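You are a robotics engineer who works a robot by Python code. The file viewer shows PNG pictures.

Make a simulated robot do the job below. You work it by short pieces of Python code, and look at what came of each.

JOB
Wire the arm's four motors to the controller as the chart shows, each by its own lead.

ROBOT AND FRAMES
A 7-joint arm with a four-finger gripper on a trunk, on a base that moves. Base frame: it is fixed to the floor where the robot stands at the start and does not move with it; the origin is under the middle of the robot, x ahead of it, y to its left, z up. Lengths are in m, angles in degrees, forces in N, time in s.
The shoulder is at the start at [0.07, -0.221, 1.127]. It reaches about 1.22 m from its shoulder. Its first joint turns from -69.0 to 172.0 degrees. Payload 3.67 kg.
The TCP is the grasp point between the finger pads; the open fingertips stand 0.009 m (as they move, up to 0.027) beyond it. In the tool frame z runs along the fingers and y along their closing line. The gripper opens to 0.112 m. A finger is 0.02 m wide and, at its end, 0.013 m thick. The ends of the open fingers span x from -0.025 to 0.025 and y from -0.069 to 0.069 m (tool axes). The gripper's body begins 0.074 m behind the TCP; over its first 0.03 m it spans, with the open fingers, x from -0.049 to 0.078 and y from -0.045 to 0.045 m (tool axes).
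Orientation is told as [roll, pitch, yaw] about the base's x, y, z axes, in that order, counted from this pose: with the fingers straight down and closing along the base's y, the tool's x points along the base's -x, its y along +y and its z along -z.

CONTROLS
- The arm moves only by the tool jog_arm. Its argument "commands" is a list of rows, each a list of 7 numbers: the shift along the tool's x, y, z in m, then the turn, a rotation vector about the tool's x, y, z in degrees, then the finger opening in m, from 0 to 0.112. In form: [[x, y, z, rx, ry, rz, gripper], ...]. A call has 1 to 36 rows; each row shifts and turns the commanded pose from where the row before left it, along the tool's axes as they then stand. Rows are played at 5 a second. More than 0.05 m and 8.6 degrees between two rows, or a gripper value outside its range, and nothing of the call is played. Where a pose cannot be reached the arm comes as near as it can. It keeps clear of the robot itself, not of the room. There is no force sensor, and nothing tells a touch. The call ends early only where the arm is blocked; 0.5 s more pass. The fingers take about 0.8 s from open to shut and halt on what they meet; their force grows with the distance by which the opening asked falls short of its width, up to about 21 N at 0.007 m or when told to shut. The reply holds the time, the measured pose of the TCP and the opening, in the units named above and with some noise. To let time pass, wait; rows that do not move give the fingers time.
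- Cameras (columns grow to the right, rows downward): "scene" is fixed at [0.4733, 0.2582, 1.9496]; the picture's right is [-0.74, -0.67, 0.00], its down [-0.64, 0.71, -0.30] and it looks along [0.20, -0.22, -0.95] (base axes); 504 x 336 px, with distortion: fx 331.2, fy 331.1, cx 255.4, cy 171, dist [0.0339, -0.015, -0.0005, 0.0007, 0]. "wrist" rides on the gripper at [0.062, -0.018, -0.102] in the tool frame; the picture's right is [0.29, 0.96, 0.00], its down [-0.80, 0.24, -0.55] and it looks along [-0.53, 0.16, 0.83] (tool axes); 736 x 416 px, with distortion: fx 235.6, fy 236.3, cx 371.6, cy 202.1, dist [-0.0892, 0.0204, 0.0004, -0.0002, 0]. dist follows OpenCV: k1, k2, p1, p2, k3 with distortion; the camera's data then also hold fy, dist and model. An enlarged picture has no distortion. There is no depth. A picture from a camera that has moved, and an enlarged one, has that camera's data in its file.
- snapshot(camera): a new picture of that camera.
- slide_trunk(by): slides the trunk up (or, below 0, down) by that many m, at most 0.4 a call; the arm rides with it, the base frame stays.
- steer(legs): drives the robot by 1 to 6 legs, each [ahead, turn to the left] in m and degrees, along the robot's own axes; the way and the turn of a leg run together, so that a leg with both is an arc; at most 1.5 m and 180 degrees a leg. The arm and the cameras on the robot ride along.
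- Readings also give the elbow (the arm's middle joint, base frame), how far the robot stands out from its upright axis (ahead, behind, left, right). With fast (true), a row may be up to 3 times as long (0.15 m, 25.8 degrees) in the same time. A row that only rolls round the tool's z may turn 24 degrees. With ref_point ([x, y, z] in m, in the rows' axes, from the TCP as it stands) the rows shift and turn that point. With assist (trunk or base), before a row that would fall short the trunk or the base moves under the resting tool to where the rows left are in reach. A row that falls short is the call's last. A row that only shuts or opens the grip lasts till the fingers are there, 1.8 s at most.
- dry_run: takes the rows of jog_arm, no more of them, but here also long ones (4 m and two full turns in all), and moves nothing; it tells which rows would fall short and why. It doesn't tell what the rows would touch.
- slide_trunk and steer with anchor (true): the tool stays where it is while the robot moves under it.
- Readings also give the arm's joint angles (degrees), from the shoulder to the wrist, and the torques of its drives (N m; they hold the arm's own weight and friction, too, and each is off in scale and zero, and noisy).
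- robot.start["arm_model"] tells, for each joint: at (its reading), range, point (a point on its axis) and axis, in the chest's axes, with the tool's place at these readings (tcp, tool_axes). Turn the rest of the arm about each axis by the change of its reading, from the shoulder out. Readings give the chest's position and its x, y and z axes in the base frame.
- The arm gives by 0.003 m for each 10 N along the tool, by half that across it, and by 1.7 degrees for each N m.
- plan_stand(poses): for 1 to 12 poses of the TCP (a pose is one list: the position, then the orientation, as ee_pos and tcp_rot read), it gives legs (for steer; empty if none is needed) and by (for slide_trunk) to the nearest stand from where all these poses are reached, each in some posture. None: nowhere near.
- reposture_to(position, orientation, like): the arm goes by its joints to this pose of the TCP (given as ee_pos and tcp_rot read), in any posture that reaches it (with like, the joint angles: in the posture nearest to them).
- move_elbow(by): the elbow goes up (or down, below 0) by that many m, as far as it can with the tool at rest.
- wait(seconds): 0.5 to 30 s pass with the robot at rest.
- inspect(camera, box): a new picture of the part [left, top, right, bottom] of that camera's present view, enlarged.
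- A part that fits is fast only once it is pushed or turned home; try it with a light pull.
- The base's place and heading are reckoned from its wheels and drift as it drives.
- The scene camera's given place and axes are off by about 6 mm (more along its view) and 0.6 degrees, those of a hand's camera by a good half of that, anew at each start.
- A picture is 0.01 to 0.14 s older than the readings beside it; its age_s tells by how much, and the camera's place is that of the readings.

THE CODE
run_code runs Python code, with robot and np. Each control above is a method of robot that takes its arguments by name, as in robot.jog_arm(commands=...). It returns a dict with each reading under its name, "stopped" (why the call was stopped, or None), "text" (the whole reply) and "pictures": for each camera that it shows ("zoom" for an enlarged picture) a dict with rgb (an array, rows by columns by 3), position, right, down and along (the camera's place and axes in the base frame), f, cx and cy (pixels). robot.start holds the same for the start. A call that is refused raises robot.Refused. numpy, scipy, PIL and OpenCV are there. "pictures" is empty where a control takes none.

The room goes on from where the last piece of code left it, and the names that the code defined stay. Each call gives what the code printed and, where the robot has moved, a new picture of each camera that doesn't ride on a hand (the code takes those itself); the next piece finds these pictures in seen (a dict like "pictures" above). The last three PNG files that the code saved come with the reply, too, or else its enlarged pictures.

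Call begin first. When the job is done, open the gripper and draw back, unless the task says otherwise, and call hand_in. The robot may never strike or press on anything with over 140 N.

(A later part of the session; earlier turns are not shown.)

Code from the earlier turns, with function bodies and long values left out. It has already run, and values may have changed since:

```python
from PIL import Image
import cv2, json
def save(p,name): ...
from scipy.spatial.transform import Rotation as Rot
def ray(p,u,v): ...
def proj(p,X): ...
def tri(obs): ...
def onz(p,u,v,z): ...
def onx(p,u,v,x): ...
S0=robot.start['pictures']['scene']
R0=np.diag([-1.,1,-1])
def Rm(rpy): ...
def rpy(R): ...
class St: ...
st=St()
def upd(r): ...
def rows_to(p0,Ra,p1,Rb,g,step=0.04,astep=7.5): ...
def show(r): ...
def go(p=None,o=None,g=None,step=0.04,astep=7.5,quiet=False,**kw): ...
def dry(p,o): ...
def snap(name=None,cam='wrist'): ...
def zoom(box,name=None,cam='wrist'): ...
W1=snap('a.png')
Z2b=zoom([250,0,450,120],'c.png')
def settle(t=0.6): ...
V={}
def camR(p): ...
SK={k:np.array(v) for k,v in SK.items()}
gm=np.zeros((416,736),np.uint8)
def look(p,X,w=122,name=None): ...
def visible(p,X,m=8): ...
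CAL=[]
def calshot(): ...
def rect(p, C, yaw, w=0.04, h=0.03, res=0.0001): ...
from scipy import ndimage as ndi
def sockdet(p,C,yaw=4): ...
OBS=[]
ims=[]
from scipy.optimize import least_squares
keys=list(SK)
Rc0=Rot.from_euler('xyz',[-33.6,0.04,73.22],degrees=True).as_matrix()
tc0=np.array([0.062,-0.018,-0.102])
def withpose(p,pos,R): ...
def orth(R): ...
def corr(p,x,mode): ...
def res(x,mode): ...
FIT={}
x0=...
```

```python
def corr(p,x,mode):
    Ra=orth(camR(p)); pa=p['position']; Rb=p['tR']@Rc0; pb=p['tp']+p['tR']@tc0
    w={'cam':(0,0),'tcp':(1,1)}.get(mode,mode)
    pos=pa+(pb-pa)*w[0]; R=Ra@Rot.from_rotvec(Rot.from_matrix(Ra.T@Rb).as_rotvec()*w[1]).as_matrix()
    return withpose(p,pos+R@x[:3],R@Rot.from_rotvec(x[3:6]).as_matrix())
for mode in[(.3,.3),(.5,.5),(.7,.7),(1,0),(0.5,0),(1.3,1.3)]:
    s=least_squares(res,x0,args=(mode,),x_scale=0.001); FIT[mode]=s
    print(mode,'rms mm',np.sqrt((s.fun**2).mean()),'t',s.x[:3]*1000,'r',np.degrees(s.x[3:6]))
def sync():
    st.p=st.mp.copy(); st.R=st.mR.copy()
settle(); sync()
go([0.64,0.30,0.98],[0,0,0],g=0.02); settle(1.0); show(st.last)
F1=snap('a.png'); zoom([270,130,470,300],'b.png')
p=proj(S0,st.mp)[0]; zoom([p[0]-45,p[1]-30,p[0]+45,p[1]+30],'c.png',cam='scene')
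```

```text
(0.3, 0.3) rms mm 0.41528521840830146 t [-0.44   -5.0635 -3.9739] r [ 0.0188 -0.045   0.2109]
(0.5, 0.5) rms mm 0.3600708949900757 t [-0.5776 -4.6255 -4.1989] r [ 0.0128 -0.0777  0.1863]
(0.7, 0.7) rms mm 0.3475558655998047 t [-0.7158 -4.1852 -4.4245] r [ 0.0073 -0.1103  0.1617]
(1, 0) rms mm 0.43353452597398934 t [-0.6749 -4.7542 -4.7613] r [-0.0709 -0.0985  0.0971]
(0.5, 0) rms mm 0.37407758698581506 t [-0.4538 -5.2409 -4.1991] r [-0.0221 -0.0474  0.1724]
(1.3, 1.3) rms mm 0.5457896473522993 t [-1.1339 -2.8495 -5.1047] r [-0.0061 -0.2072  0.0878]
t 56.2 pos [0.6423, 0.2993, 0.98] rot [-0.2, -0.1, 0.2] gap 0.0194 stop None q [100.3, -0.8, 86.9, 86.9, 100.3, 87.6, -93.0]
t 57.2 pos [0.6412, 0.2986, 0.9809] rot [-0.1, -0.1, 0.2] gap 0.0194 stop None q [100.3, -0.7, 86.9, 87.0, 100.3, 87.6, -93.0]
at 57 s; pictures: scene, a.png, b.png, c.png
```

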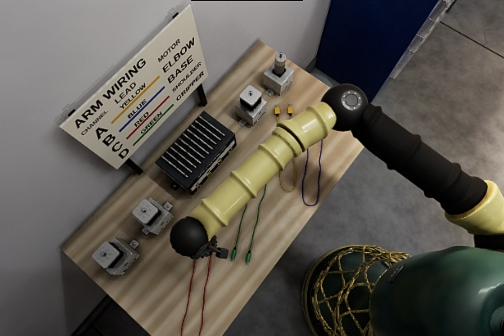

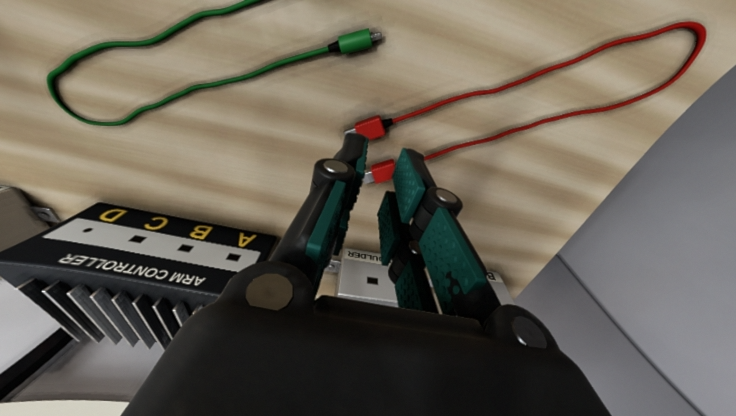

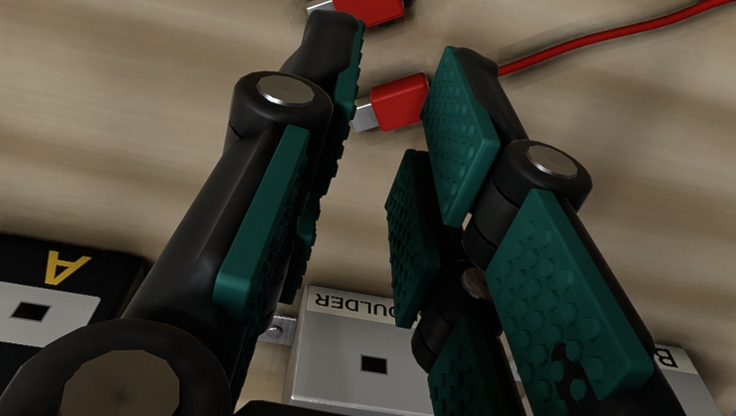

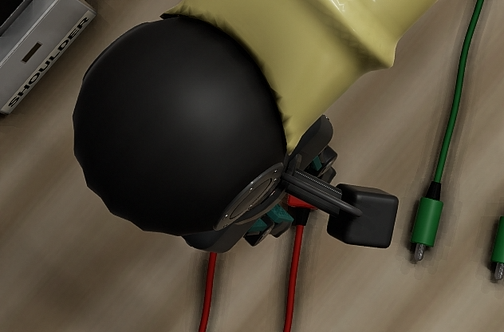

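```python
MODE=(.6,.6); s=least_squares(res,x0,args=(MODE,),x_scale=0.001); XC=s.x[:6].copy()
SK={k:s.x[6+3*j:9+3*j].copy() for j,k in enumerate(keys)}; print(SK)
def cal(p): return corr(p,XC,MODE)
TC=tc0+Rc0@XC[:3]; RC=Rc0@Rot.from_rotvec(XC[3:]).as_matrix(); print(TC)
def tl(p): return withpose(p,TC,RC)   # the picture's camera in the tool frame
z=cal(Z2b)
for uv in [(255,293),(385,241),(170,104),(320,36)]: print(onz(z,*uv,0.868))
go([0.66,0.31,0.95],[0,0,-45],g=0.112); settle(); P1=snap('a.png')
P1z=look(cal(P1),np.array([0.668,0.312,0.868]),name='b.png')
P1y=look(cal(P1),np.array([0.635,0.287,0.868]),name='c.png')
```

```text
{'base': array([0.7914, 0.5065, 0.899 ]), 'sh': array([0.8011, 0.3469, 0.8996]), 'A': array([0.8112, 0.1814, 0.8996]), 'B': array([0.8147, 0.1255, 0.8995]), 'C': array([0.8189, 0.0695, 0.899 ]), 'D': array([0.823 , 0.0136, 0.8983]), 'el': array([ 0.832 , -0.152 ,  0.9002]), 'gr': array([ 0.8447, -0.312 ,  0.8985])}
[ 0.0676 -0.0204 -0.1032]
[0.6892 0.3052 0.868 ]
[0.6659 0.3382 0.868 ]
[0.6522 0.2778 0.868 ]
[0.6282 0.3122 0.868 ]
t 58.8 pos [0.6623, 0.3082, 0.95] rot [0.0, -0.1, -44.9] gap 0.1121 stop None q [100.5, -2.3, 82.8, 83.4, 101.3, 83.9, -50.7]
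at 59 s; pictures: scene, a.png, b.png, c.png
```

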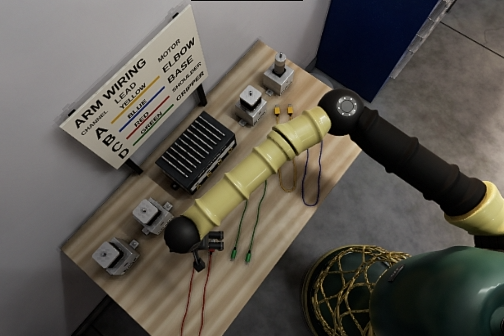

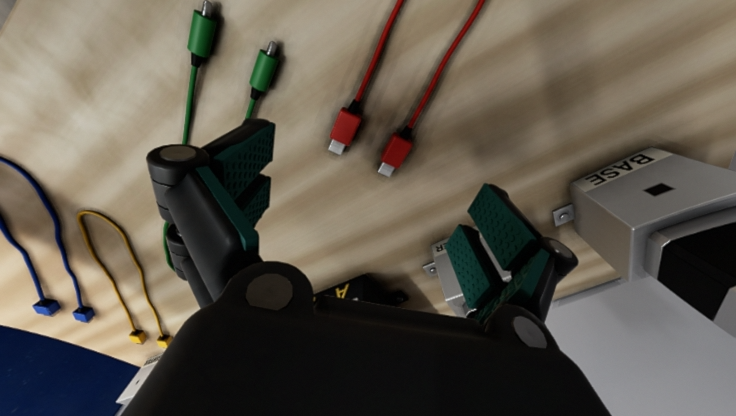

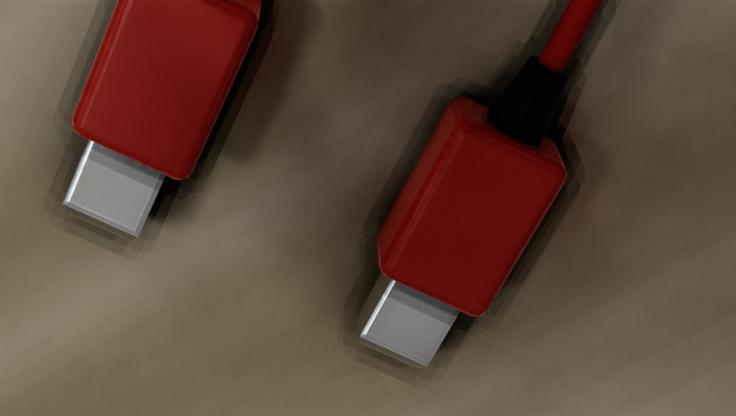

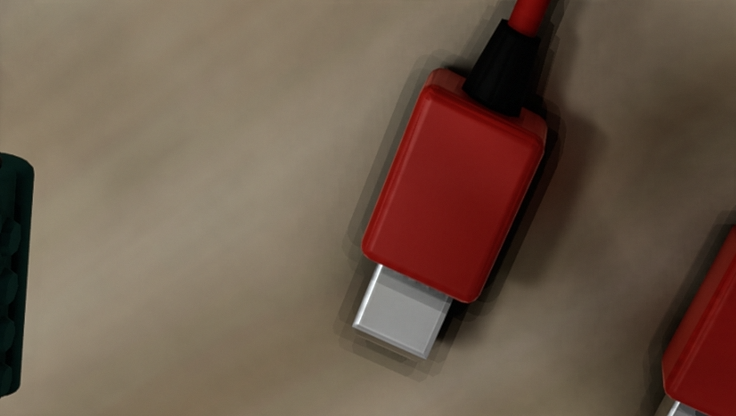

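```python
settle(); sync()
go([0.63,0.29,0.94],[0,-35,35]); settle(); P2=snap('a.png')
P2z=look(cal(P2),np.array([0.675,0.322,0.865]),name='b.png')
P2y=look(cal(P2),np.array([0.638,0.296,0.865]),name='c.png')
```

```text
t 62.8 pos [0.6299, 0.2886, 0.9412] rot [-0.4, -34.9, 35.3] gap 0.1121 stop None q [106.1, 6.0, 74.7, 110.3, 64.5, 61.6, -99.8]
at 63 s; pictures: scene, a.png, b.png, c.png
```

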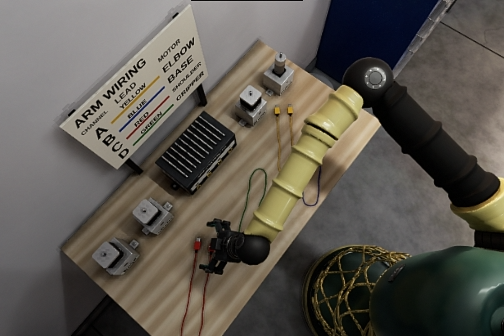

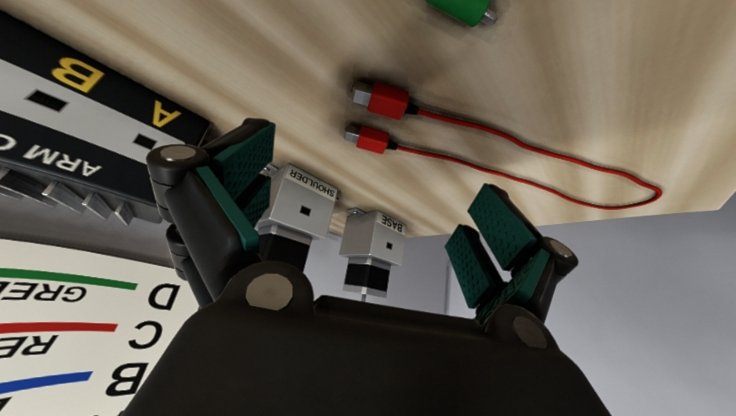

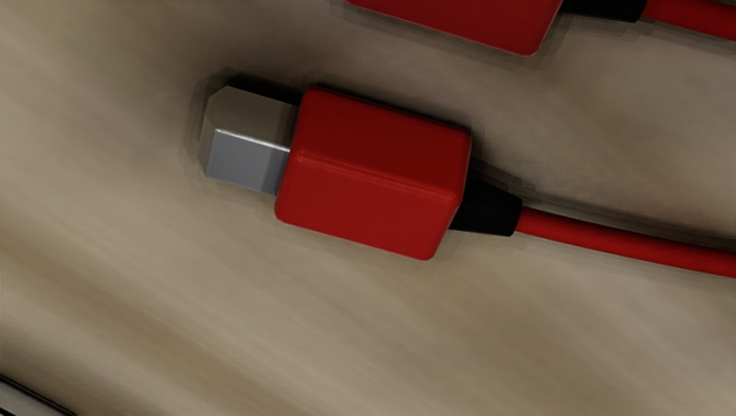

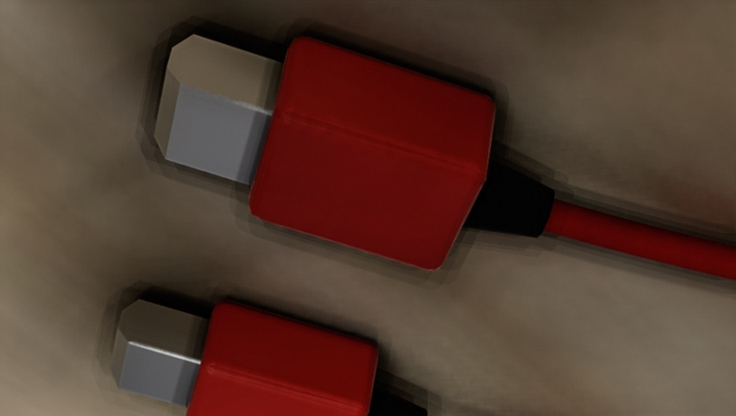

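```python
a,b=cal(P1y),cal(P2y)
pts={}
for n,u,v in [('tR',(356,322),(181,83)),('tL',(428,350),(166,159)),('fR',(363,255),(279,115)),('fL',(472,302),(250,213)),('rR',(428,88),(487,175)),('rL',(545,140),(438,269))]:
    X,e=tri([(a,*u),(b,*v)]); pts[n]=X; print(n,X,np.round(e[0]*1000,2))
for i,j in[('tR','tL'),('fR','fL'),('rR','rL'),('fR','rR'),('fL','rL'),('tR','fR')]: print(i,j,np.linalg.norm(pts[i]-pts[j]),pts[i]-pts[j])
def onplane(p,u,v,X,n):
    o,d=ray(p,u,v); return o+d*((X-o)@n)/(d@n)
d=pts['fR']-pts['rR']+pts['fL']-pts['rL']; d[2]=0; d/=np.linalg.norm(d); n=np.cross([0,0,1],d); print(np.degrees(np.arctan2(d[1],d[0])))
print('body bottom',onplane(b,295,37,pts['fR'],n),onplane(b,496,98,pts['rR'],n),'tip bottom',onplane(b,194,35,pts['tR'],n),'nose',onplane(b,171,49,pts['tR']+n*.0015,n))
# motor outline
n4=np.array([np.cos(np.radians(4)),np.sin(np.radians(4)),0])
z=cal(V['az'])
for uv in[(417,164),(591,204),(399,305),(597,344)]: print('base face',onplane(z,*uv,SK['base'],n4))
print('shaft top',tri([(cal(V['a']),401,277),(cal(V['c']),627,318),(cal(W1),445,312)]))
print('shaft top sh',tri([(cal(V['b']),378,278),(cal(V['e']),675,330),(cal(W1),339,296)]))
im,_=rect(cal(V['a']),SK['base']+[0,0,0.04],4,0.12,0.18,0.0003); im2,_=rect(cal(V['c']),SK['B']+[0,0,0.04],4,0.24,0.18,0.0003)
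Image.fromarray(np.hstack([im,im2])).save('a.png')
```

```text
tR [0.6483 0.2727 0.8585] 0.62
tL [0.6573 0.2796 0.8588] 0.99
fR [0.6395 0.2805 0.8617] 0.32
fL [0.6529 0.2903 0.8611] 0.42
rR [0.6247 0.3007 0.8612] 0.11
rL [0.6383 0.3108 0.8608] 0.51
tR tL 0.011329506807850491 [-0.009  -0.0069 -0.0004]
fR fL 0.01663099343329311 [-0.0135 -0.0097  0.0006]
rR rL 0.01695439938528865 [-0.0136 -0.0101  0.0005]
fR rR 0.02505005048537011 [ 0.0148 -0.0202  0.0004]
fL rL 0.0251933313449384 [ 0.0146 -0.0205  0.0003]
tR fR 0.01219147491733164 [ 0.0088 -0.0078 -0.0032]
-54.2720951404131
body bottom [0.6397 0.2801 0.8494] [0.6249 0.3005 0.849 ] tip bottom [0.6486 0.2723 0.8511] nose [0.6511 0.2714 0.8527]
base face [0.7941 0.4681 0.8513]
base face [0.7886 0.5465 0.8507]
base face [0.7941 0.4675 0.9246]
base face [0.7887 0.5448 0.9232]
shaft top (array([0.8338, 0.5109, 0.9993]), [0.0015904419397490743, 0.0007937590697260859, 0.0017954828982151422])
shaft top sh (array([0.8411, 0.3495, 0.9998]), [0.0003975187231847444, 0.0006653461058021448, 0.00044272541323222886])
at 63 s; pictures: a.png
```

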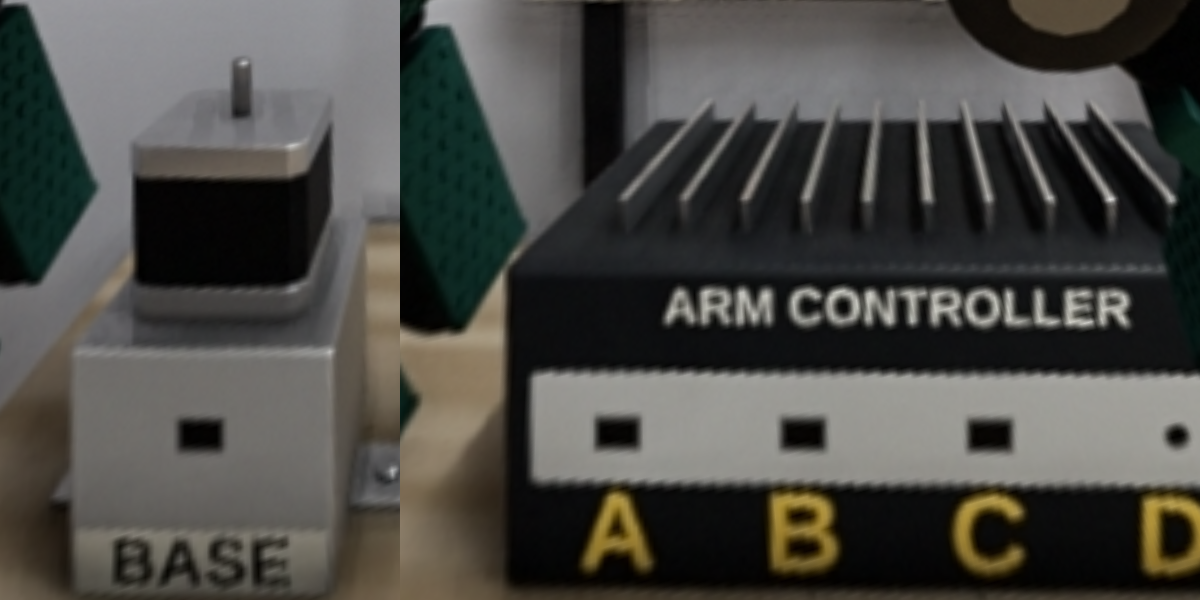

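```python
settle(); sync()
go([0.66,0.335,0.94],[0,0,-54.3],g=0.018); settle(1.0); show(st.last)
F2=snap('a.png'); F2z=zoom([310,125,470,260],'b.png'); F2y=zoom([330,130,452,199],'c.png')
t=tl(F2z)
for X in [(0.025,0.009,0.026),(0.005,0.009,0.026),(-0.005,0.009,0.026),(-0.025,0.009,0.026),(0.025,-0.009,0.026),(0.025,0.009,0.0),(0,0,0)]: print(X,proj(t,X))
```

```text
t 67.0 pos [0.6586, 0.3364, 0.9394] rot [-0.2, -0.1, -54.3] gap 0.0184 stop None q [98.4, -5.4, 84.0, 80.3, 99.5, 84.9, -40.9]
t 68.0 pos [0.6588, 0.3363, 0.9394] rot [-0.1, -0.1, -54.2] gap 0.0184 stop None q [98.4, -5.4, 83.9, 80.3, 99.4, 84.9, -41.0]
(0.025, 0.009, 0.026) [[393.6522  77.3841]]
(0.005, 0.009, 0.026) [[359.633  167.2211]]
(-0.005, 0.009, 0.026) [[344.4176 207.4014]]
(-0.025, 0.009, 0.026) [[316.986  279.8421]]
(0.025, -0.009, 0.026) [[302.4707  50.8891]]
(0.025, 0.009, 0.0) [[409.8266 137.0465]]
(0, 0, 0) [[310.6832 248.0735]]
at 68 s; pictures: scene, a.png, b.png, c.png
```

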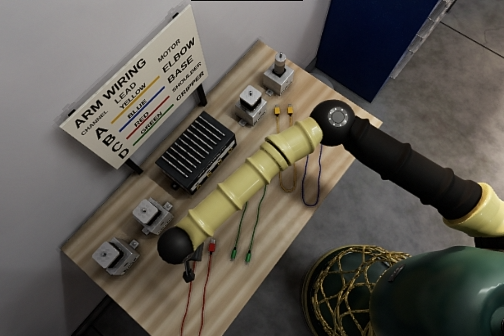

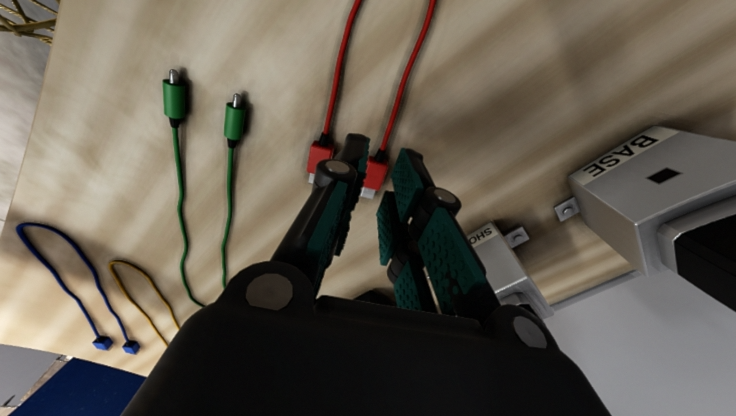

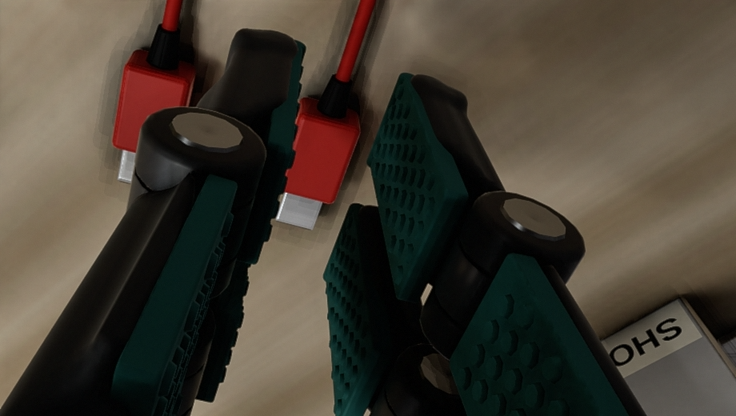

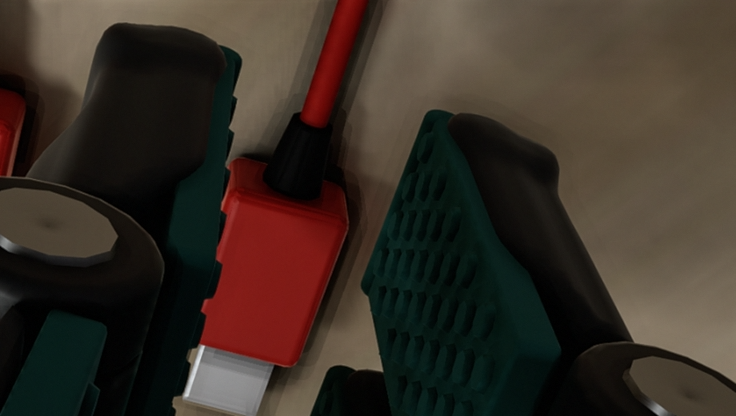

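```python
for y in(0.0092,0.0105):
  for uv in[(402,74),(367,163),(452,200),(397,298),(351,205),(323,277)]:
    print(y,uv,onplane(t,*uv,np.array([0,y,0]),np.array([0,1.,0])))
print('left',onplane(t,305,44,np.array([0,-0.0102,0]),np.array([0,1.,0])))
z=cal(F2y)
for uv in[(232,187),(347,213),(200,343),(296,367),(183,397),(256,415)]: print(uv,onz(z,*uv,0.8615))
z=cal(P1z)
for uv in[(463,128),(566,178),(381,272),(480,316)]: print(uv,onz(z,*uv,0.8615))
```

```text
0.0092 (402, 74) [0.0275 0.0092 0.0214]
0.0092 (367, 163) [0.0082 0.0092 0.0221]
0.0092 (452, 200) [ 0.0299  0.0092 -0.0276]
0.0092 (397, 298) [ 0.0114  0.0092 -0.0246]
0.0092 (351, 205) [-0.0018  0.0092  0.022 ]
0.0092 (323, 277) [-0.0212  0.0092  0.0223]
0.0105 (402, 74) [0.0258 0.0105 0.0269]
0.0105 (367, 163) [0.0056 0.0105 0.0276]
0.0105 (452, 200) [ 0.0282  0.0105 -0.0242]
0.0105 (397, 298) [ 0.0089  0.0105 -0.0211]
0.0105 (351, 205) [-0.0049  0.0105  0.0275]
0.0105 (323, 277) [-0.0251  0.0105  0.0278]
left [ 0.031  -0.0102  0.0115]
(232, 187) [0.6635 0.3283 0.8615]
(347, 213) [0.6765 0.3387 0.8615]
(200, 343) [0.6804 0.309  0.8615]
(296, 367) [0.6925 0.3179 0.8615]
(183, 397) [0.6862 0.301  0.8615]
(256, 415) [0.6957 0.3079 0.8615]
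(463, 128) [0.6645 0.3286 0.8615]
(566, 178) [0.678  0.3384 0.8615]
(381, 272) [0.6783 0.3087 0.8615]
(480, 316) [0.6918 0.3186 0.8615]
at 68 s; pictures: none, as the robot has not moved
```

```python
ZT=0.8495; ZP=ZT+0.0065
def hd(yaw): return np.array([np.cos(np.radians(yaw)),np.sin(np.radians(yaw)),0])
def goto(p,o,g=None,tol=0.0004,n=3,step=0.04,quiet=False,**kw):
    p=np.array(p,float); Rb=Rm(o) if np.ndim(o)==1 else o
    for i in range(n):
        sync(); r=go(p,Rb,g,step=step,quiet=True,**kw)
        if r['stopped']: break
        settle(0.5)
        e=np.linalg.norm(st.mp-p); a=np.degrees(Rot.from_matrix(st.mR.T@Rb).magnitude())
        if e<tol and a<0.25: break
        if e>0.006: print('FAR',e,r['text'][:300]); break
    if not quiet: show(st.last)
def boxedges(x0,x1,w,h):
    c=[np.array([x,y,z]) for x in(x0,x1) for y in(-w,w) for z in(-h,h)]
    return [(c[i],c[j]) for i in range(8) for j in range(i) if bin(i^j).count('1')==1]
PLUG=boxedges(-0.026,0,0.009,0.0065)+boxedges(0,0.011,0.006,0.004)+boxedges(0.0132,0.0132,0.0043,0.0023)
def overlay(p,items,name,gain=1.4):
    im=np.ascontiguousarray(np.clip(p['rgb']*gain,0,255).astype(np.uint8)); im=cv2.resize(im,None,fx=1,fy=1)
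    for edges,O,R,col in items:
        for a,b in edges:
            uv=proj(p,[O+R@a,O+R@b]); cv2.line(im,tuple(np.round(uv[0]*16).astype(int)),tuple(np.round(uv[1]*16).astype(int)),col,1,cv2.LINE_AA,4)
    Image.fromarray(im).save(name)
def Rz(y): return Rot.from_euler('z',y,degrees=True).as_matrix()
OFF=0.029   # body front ahead of the TCP
F=np.array([0.6781,0.3236,ZP])+hd(-55.3)*0.013
goto(np.r_[(F-hd(-55.3)*OFF)[:2],0.90],[0,0,-55.3],g=0.033)
p=snap('a.png'); z=cal(look(cal(p),F-hd(-55.3)*0.008)); overlay(z,[(PLUG,F,Rz(-55.3),(0,255,255))],'b.png')
```

```text
t 71.1 pos [0.6679, 0.3361, 0.899] rot [0.0, -0.1, -55.5] gap 0.033 stop None q [96.2, -5.8, 81.8, 79.1, 97.7, 82.6, -40.6]
at 71 s; pictures: scene, a.png, b.png
```

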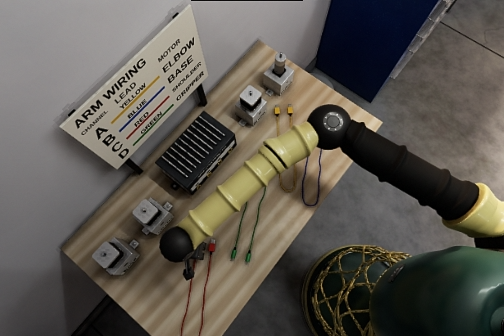

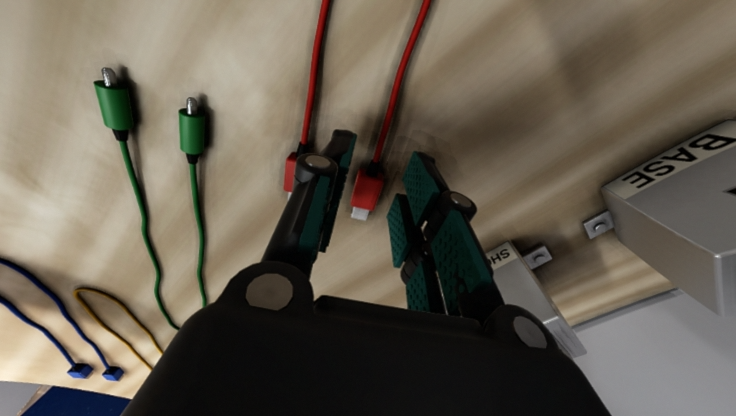

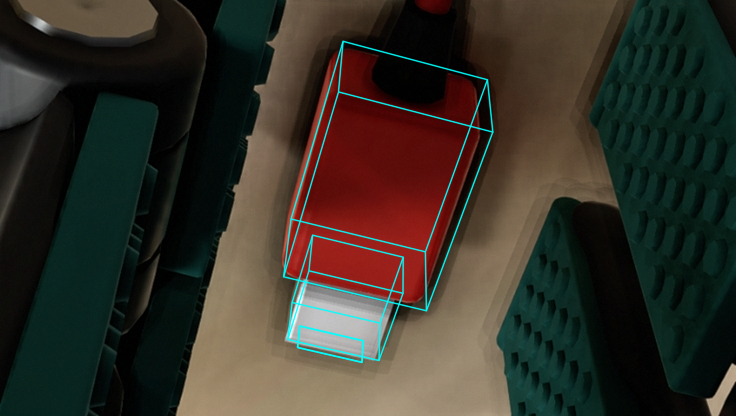

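```python
tgt=np.r_[(F-hd(-55.3)*OFF)[:2],0.879]
print(tgt)
sync(); go(tgt,[0,0,-55.3],step=0.008); settle(0.5); show(st.last)
p=snap(); z=cal(look(cal(p),F-hd(-55.3)*0.008)); overlay(z,[(PLUG,F,Rz(-55.3),(0,255,255))],'a.png')
def grip(g,n=1):
    st.g=g; r=robot.jog_arm(commands=[[0,0,0,0,0,0,g]]*n); upd(r); return r
grip(0.024); grip(0.0,2); settle(0.5); show(st.last); print(st.last['joint torques'])
p=snap(); z=cal(look(cal(p),F-hd(-55.3)*0.008)); overlay(z,[(PLUG,F,Rz(-55.3),(0,255,255))],'b.png')
```

```text
[0.669  0.3368 0.879 ]
t 72.2 pos [0.6704, 0.3379, 0.8796] rot [0.2, 0.0, -55.2] gap 0.033 stop None q [95.0, -6.0, 80.8, 78.7, 96.7, 81.4, -41.0]
t 72.7 pos [0.6705, 0.3379, 0.8792] rot [0.2, -0.1, -55.2] gap 0.033 stop None q [95.0, -6.0, 80.8, 78.7, 96.7, 81.4, -41.0]
t 74.5 pos [0.6696, 0.3374, 0.878] rot [0.2, -0.1, -55.2] gap 0.018 stop None q [95.0, -6.0, 80.7, 78.7, 96.7, 81.4, -41.0]
[45.89, 0.95, 18.3, -2.41, 0.18, -0.07, 0.16]
at 75 s; pictures: scene, a.png, b.png
```

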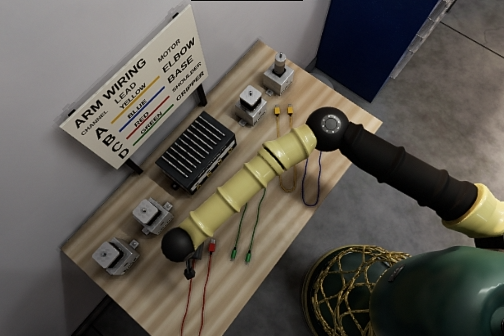

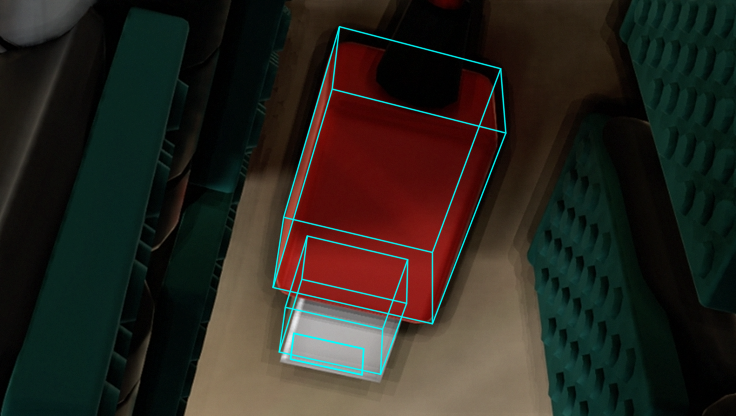

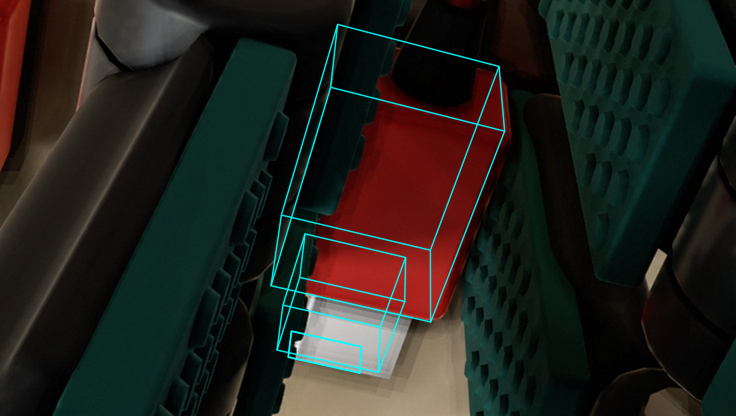

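```python
go(st.p+[0,0,0.045],step=0.015); settle(0.5)
H1=snap(); H1z=zoom([300,155,422,224],'b.png')
YS=4.0
go(np.r_[(SK['sh']-hd(YS)*(OFF+0.0135+0.03))[:2],0.925],[0,0,YS],step=0.015,astep=6); settle(0.7); show(st.last)
H2=snap('a.png'); H2z=zoom([300,170,422,239],'c.png')
```

```text
t 75.6 pos [0.67, 0.3362, 0.9254] rot [0.2, -0.1, -55.2] gap 0.018 stop None q [97.6, -5.5, 83.3, 79.0, 98.7, 84.2, -41.2]
t 78.5 pos [0.7304, 0.3434, 0.9246] rot [0.2, -0.5, 4.1] gap 0.018 stop None q [95.6, -7.9, 84.7, 68.8, 96.9, 86.1, -107.9]
t 79.2 pos [0.7291, 0.3432, 0.9238] rot [-0.1, -0.3, 4.0] gap 0.018 stop None q [95.6, -7.9, 84.7, 68.8, 97.0, 86.3, -107.8]
at 79 s; pictures: scene, b.png, a.png, c.png
```

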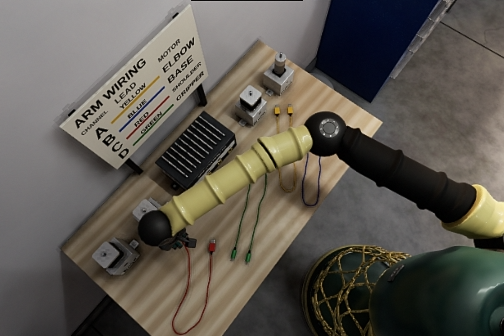

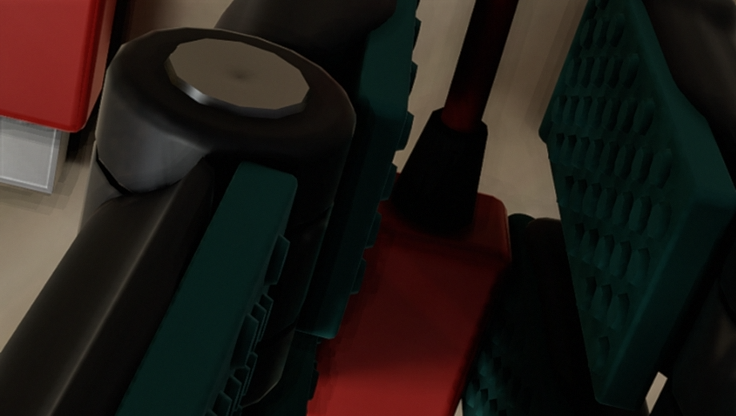

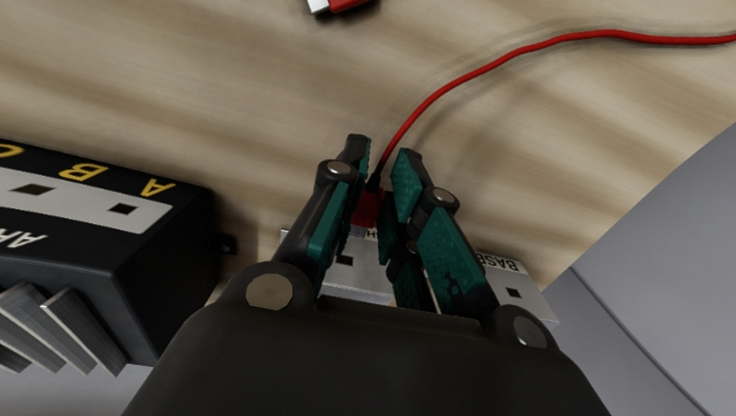

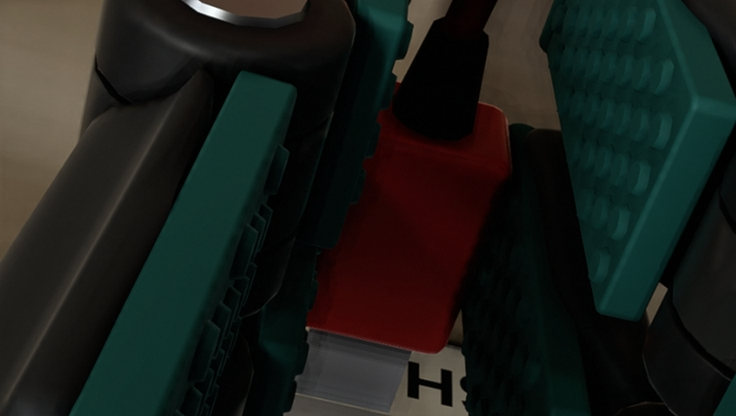

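```python
BOX=[300,205,422,274]
H2y=zoom(BOX,'a.png')
PH=np.array([-0.0285,0.0007,0.0222])
SOCK=boxedges(0,0,0.0065,0.0045)
z=cal(H2y); Rw=camR(z)@RC.T; pw=z['position']-Rw@TC   # tool pose as the camera implies
overlay(z,[(PLUG,pw+Rw@PH,Rw@R0,(0,255,255)),(SOCK,SK['sh'],Rz(YS),(255,255,0))],'b.png',2)
z=cal(H2z); overlay(z,[(PLUG,pw+Rw@PH,Rw@R0,(0,255,255)),(SOCK,SK['sh'],Rz(YS),(255,255,0))],'c.png',2)
```

```text
at 79 s; pictures: a.png, b.png, c.png
```

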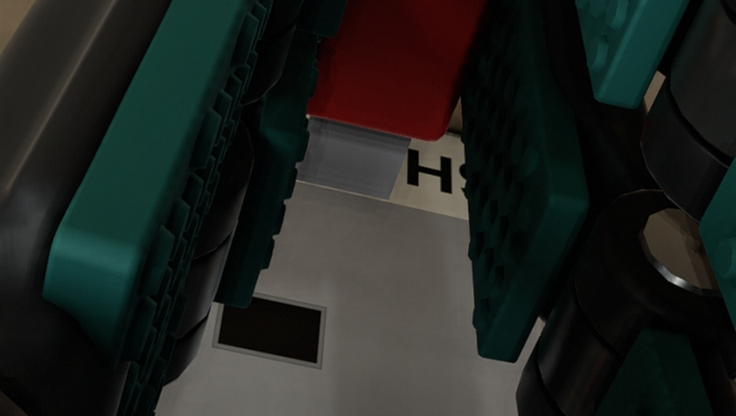

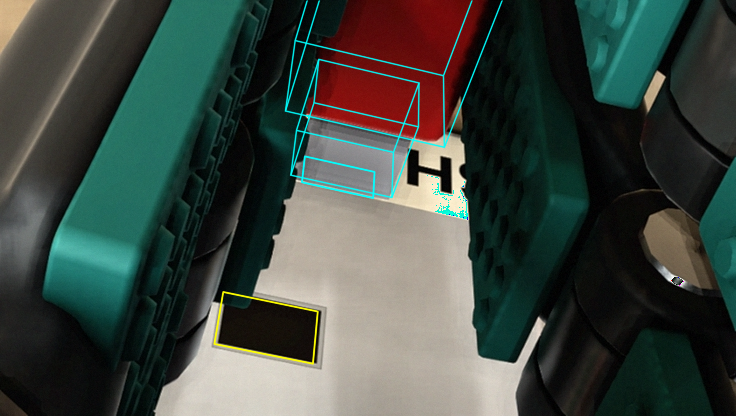

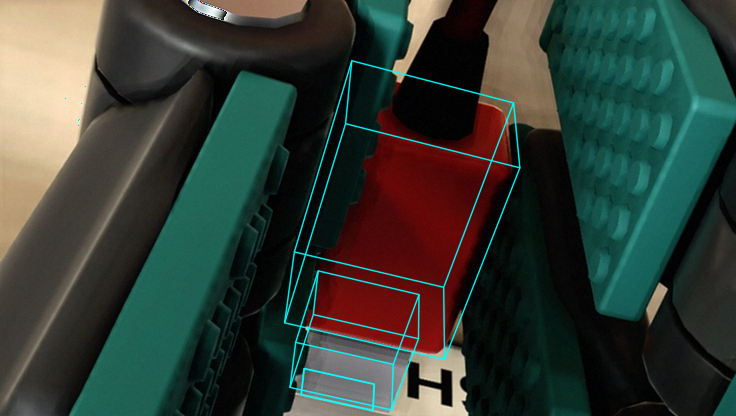

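```python
NOSE=0.0132
def implied(z):
    Rw=camR(z)@RC.T; return z['position']-Rw@TC,Rw
def edge(prof,x,x0,sign,win=0.003):
    d=np.gradient(ndi.gaussian_filter1d(prof,1.5))*sign; m=np.abs(x-x0)<win
    i=np.nonzero(m)[0][np.argmax(d[m])]
    w=np.clip(d[i-4:i+5],0,None); return float((x[i-4:i+5]*w).sum()/w.sum()),float(d[i])
def slot(z,C,yaw):
    im,X=rect(z,C,yaw,0.03,0.024); g=im.astype(float).mean(2)
    a=(np.arange(g.shape[1])-g.shape[1]/2+.5)*1e-4; b=(np.arange(g.shape[0])-g.shape[0]/2+.5)*1e-4
    ca=cb=0
    for it in range(2):
        l,s1=edge(g[np.abs(b-cb)<0.002].mean(0),a,ca-0.0065,-1); ca=l+0.0065
        pr=g[:,(a>ca-0.005)&(a<ca-0.0005)].mean(1)
        t_,s2=edge(pr,b,cb-0.0045,-1); b_,s3=edge(pr,b,cb+0.0045,1); cb=(t_+b_)/2
    t=np.array([np.sin(np.radians(yaw)),-np.cos(np.radians(yaw)),0])
    return C+t*ca-np.array([0,0,cb]),(round((b_-t_)*1000,2),round(s1,1),round(s2,1),round(s3,1))
def state(k,name='a.png',det=True,model=None,smodel=None,finder=None):
    raw=zoom(BOX); z=cal(raw); pw,Rw=implied(z); C=SK[k]
    if det:
        C,q=(finder or slot)(z,C,YS); print('socket seen off by',Rz(YS).T@(C-SK[k])*1000,q)
    nose=pw+Rw@(PH+np.array([-NOSE,0,0])); e=Rz(YS).T@(nose-C)
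    print('nose - socket (mm: along, left, up)',e*1000,'rot',rpy(Rw))
    overlay(z,[(model or PLUG,pw+Rw@PH,Rw@R0,(0,255,255)),(smodel or SOCK,C,Rz(YS),(255,255,0))],name,2)
    st.z=z; st.e=e
    return e
def rel(d,step=0.01,t=0.6):
    r=go(st.p+Rz(YS)@np.array(d,float),step=step,quiet=True); settle(t); return r
BOX=[300,200,422,269]
e=state('sh','a.png')
rel(np.array([-0.013,0,0])-e); e=state('sh','b.png')
rel(np.array([-0.012,0,0])-e); e=state('sh','c.png')
```

```text
socket seen off by [-0.      0.4647 -0.1769] (9.05, 15.5, 15.1, 14.5)
nose - socket (mm: along, left, up) [-30.8256   1.4978   3.1862] rot [-0.0466 -0.351   3.9595]
socket seen off by [ 0.      0.2494 -0.1776] (8.99, 13.2, 13.5, 11.1)
nose - socket (mm: along, left, up) [-12.0963   0.365   -0.3403] rot [-0.1038 -0.2804  4.0018]
socket seen off by [ 0.     -0.2447 -1.1041] (9.05, 13.3, 13.9, 11.8)
nose - socket (mm: along, left, up) [-12.1697  -0.6627   1.2895] rot [-0.07   -0.353   3.9977]
at 82 s; pictures: scene, a.png, b.png, c.png
```

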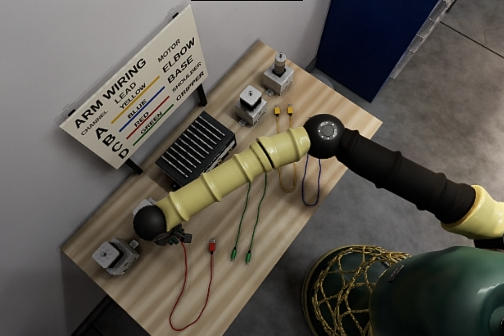

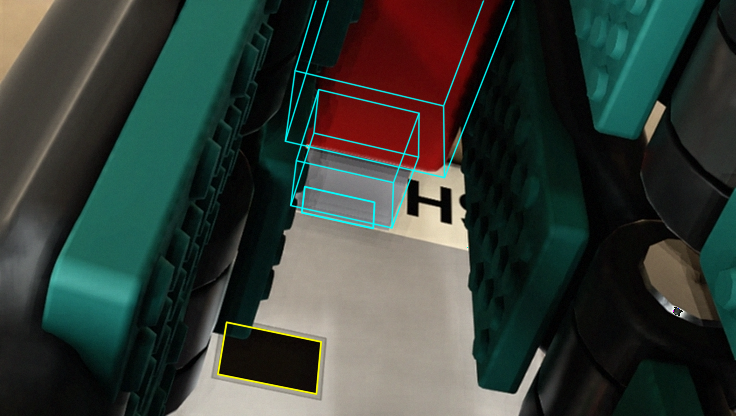

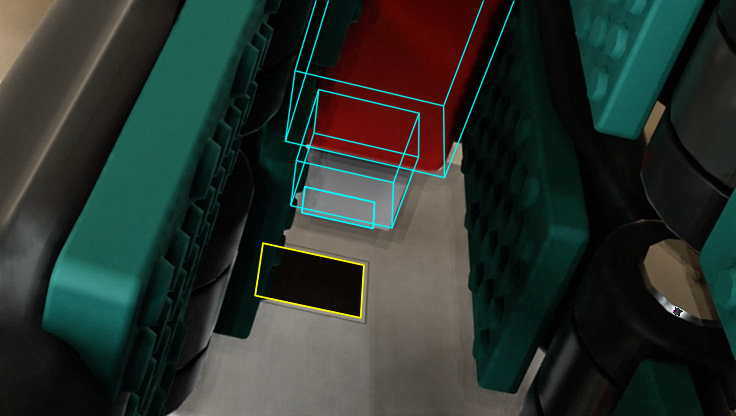

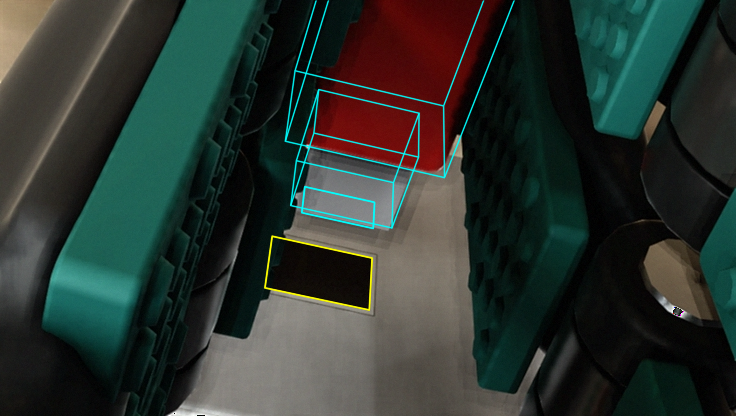

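```python
def tq(): return np.array(st.last['joint torques'])
print(tq(),st.mp,st.p)
rel(np.array([-0.008,0,0])-e*np.array([1,.7,.6])); e=state('sh','a.png'); print(tq(),st.mp,st.p)
```

```text
[49.3   1.98 16.29 -2.21 -0.01 -0.06  0.09] [0.7474 0.3417 0.9213] [0.7468 0.3412 0.9222]
socket seen off by [ 0.     -0.2598 -1.2092] (11.24, 11.9, 11.2, 6.7)
nose - socket (mm: along, left, up) [-6.9045  0.2901 -0.0564] rot [-0.0957 -0.3405  3.9756]
[49.72  2.81 16.69 -2.23 -0.02  0.15  0.04] [0.7528 0.3431 0.92  ] [0.7509 0.342  0.9214]
at 83 s; pictures: scene, a.png
```

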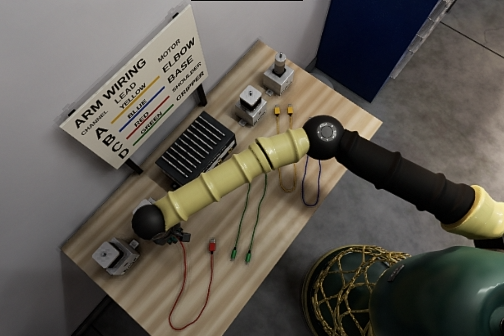

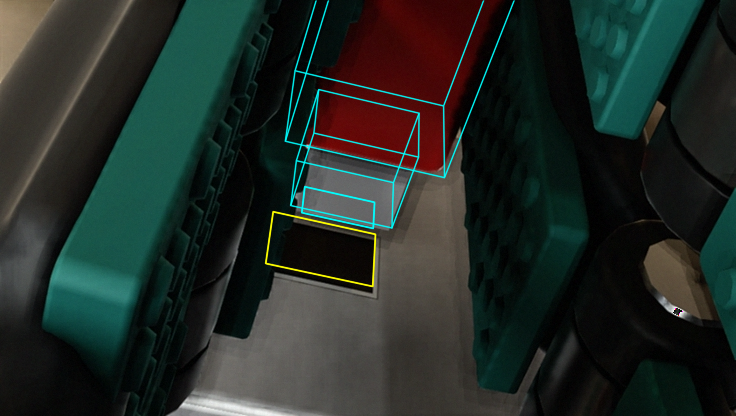

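```python
def slot(z,C,yaw):
    im,X=rect(z,C,yaw,0.03,0.024); g=im.astype(float).mean(2)
    a=(np.arange(g.shape[1])-g.shape[1]/2+.5)*1e-4; b=(np.arange(g.shape[0])-g.shape[0]/2+.5)*1e-4
    ca=cb=0
    for it in range(2):
        l,s1=edge(g[(b>cb-0.0035)&(b<cb-0.0005)].mean(0),a,ca-0.0065,-1); ca=l+0.0065
        pr=g[:,(a>ca-0.005)&(a<ca-0.0005)].mean(1)
        t_,s2=edge(pr,b,cb-0.0045,-1); b_,s3=edge(pr,b,cb+0.0045,1); cb=t_+0.0045
    t=np.array([np.sin(np.radians(yaw)),-np.cos(np.radians(yaw)),0])
    C=C+t*ca-np.array([0,0,cb])
    return C,(round((b_-t_)*1000,2),round(s1,1),round(s2,1),round(s3,1),proj(z,C)[0])
for i in range(3):
    e=state('sh','a.png'); print(st.mp); settle(1.0)
for i in range(3):
    rel([0,0,0]); e=state('sh','a.png'); print(st.mp)
```

```text
socket seen off by [ 0.     -0.254  -0.0876] (11.24, 12.0, 10.9, 6.6, array([321.0732, 254.515 ]))
nose - socket (mm: along, left, up) [-6.9045  0.2843 -1.1781] rot [-0.0957 -0.3405  3.9756]
[0.7528 0.3431 0.92  ]
socket seen off by [-0.     -0.2772 -0.1174] (11.15, 13.3, 11.8, 7.2, array([321.4704, 254.055 ]))
nose - socket (mm: along, left, up) [-6.9049  0.2418 -1.086 ] rot [-0.0962 -0.3418  3.973 ]
[0.7528 0.343  0.9201]
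socket seen off by [ 0.     -0.2825 -0.1245] (11.19, 13.9, 12.4, 7.4, array([321.2902, 254.2561]))
nose - socket (mm: along, left, up) [-6.9478  0.2534 -1.081 ] rot [-0.0968 -0.3408  3.9756]
[0.7528 0.343  0.9201]
socket seen off by [-0.     -0.2799 -0.095 ] (11.18, 12.6, 11.4, 6.9, array([321.4018, 254.2007]))
nose - socket (mm: along, left, up) [-6.9075  0.2478 -1.1101] rot [-0.0961 -0.3409  3.9747]
[0.7528 0.343  0.9201]
socket seen off by [-0.     -0.291  -0.1363] (11.2, 13.2, 12.0, 7.2, array([321.2807, 254.2918]))
nose - socket (mm: along, left, up) [-6.9083  0.2613 -1.1291] rot [-0.095  -0.3406  3.9747]
[0.7528 0.343  0.92  ]
socket seen off by [ 0.     -0.2757 -0.1312] (11.19, 12.9, 11.7, 7.0, array([321.3491, 254.2287]))
nose - socket (mm: along, left, up) [-6.9478  0.2466 -1.0742] rot [-0.0968 -0.3408  3.9756]
[0.7528 0.343  0.9201]
at 88 s; pictures: scene, a.png
```

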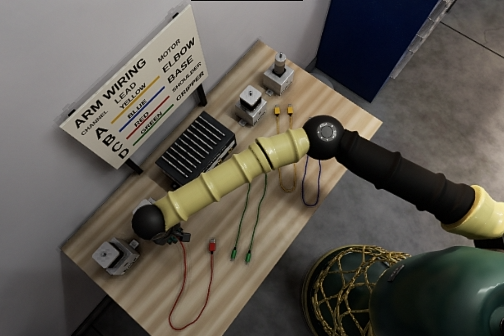

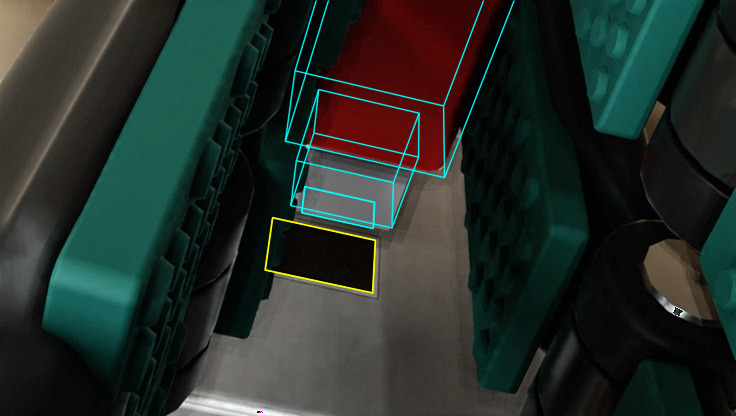

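```python
rel(np.array([-0.0025,0,0])-e*np.array([1,.7,.7]),step=0.003); e=state('sh','a.png'); print(tq(),st.mp,st.p)
```

```text
socket seen off by [ 0.     -0.2816  0.2602] (5.81, 9.2, 10.3, 0.0, array([336.3425, 220.9341]))
nose - socket (mm: along, left, up) [-2.6714 -0.4183  0.5137] rot [-0.0757 -0.3257  3.9566]
[48.66  2.55 17.44 -1.93  0.07 -0.06  0.02] [0.7571 0.3431 0.9221] [0.7554 0.3421 0.9221]
at 90 s; pictures: scene, a.png
```

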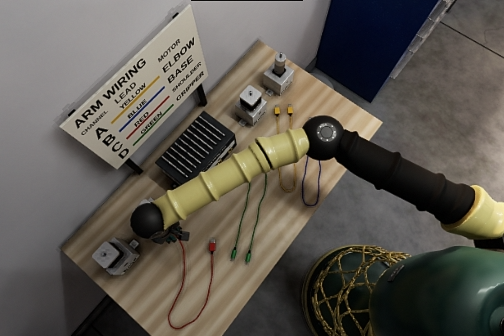

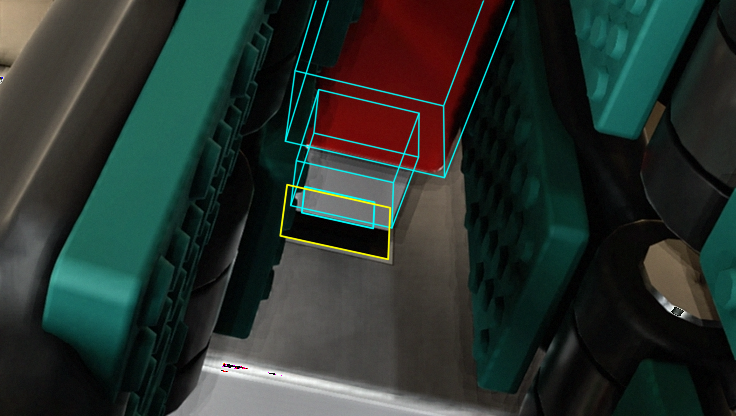

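```python
rel([0.008,0.0002,-0.0003],step=0.002); e=state('sh','a.png',det=False); print(tq(),st.mp,st.p)
```

```text
nose - socket (mm: along, left, up) [4.2413 0.4083 0.7458] rot [-0.0197 -0.0378  3.9979]
[51.1   3.4  17.88 -3.44 -0.61 -0.57  0.04] [0.764  0.3441 0.922 ] [0.7633 0.3429 0.9218]
at 92 s; pictures: scene, a.png
```

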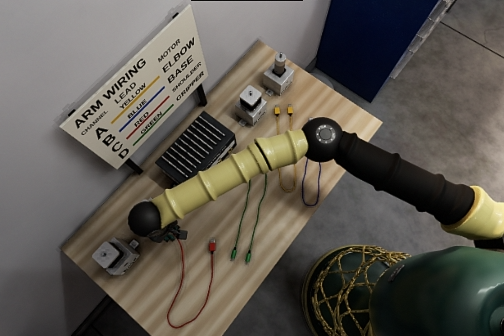

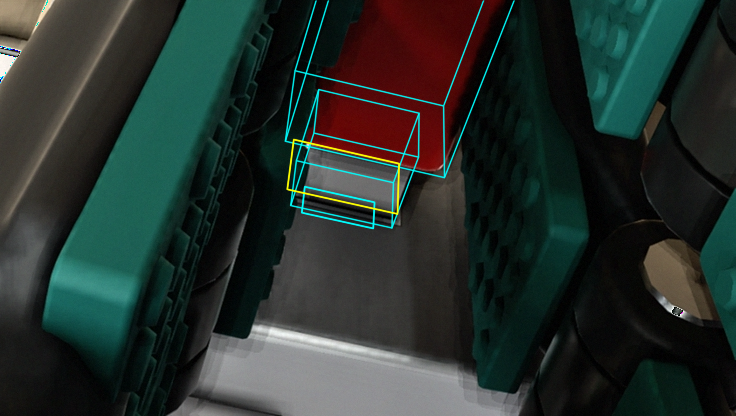

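```python
def raw(name,gain=2.0,box=None):
    z=zoom(box or BOX); Image.fromarray((255*np.clip(z['rgb']/255.*gain,0,1)**0.85).astype(np.uint8)).save(name); return z
raw('a.png')
rel([0.005,0,-0.0003],step=0.002); e=state('sh','b.png',det=False); print(tq(),st.mp,st.p,st.gap); raw('b.png')
rel([0.004,0,0],step=0.002); e=state('sh','c.png',det=False); print(tq(),st.mp,st.p,st.gap); raw('c.png')
```

```text
nose - socket (mm: along, left, up) [6.0702 0.4426 0.0136] rot [-0.0073  0.0512  3.9759]
[51.56  4.45 17.24 -4.16 -0.89 -0.5   0.14] [0.7653 0.3452 0.9212] [0.7683 0.3432 0.9215] 0.018
nose - socket (mm: along, left, up) [8.7253 0.5616 0.1411] rot [-0.0426  0.0739  3.9668]
[51.42  5.32 15.64 -6.89 -2.21 -1.85 -0.01] [0.7683 0.3448 0.9217] [0.7723 0.3435 0.9215] 0.018
at 94 s; pictures: scene, a.png, b.png, c.png
```

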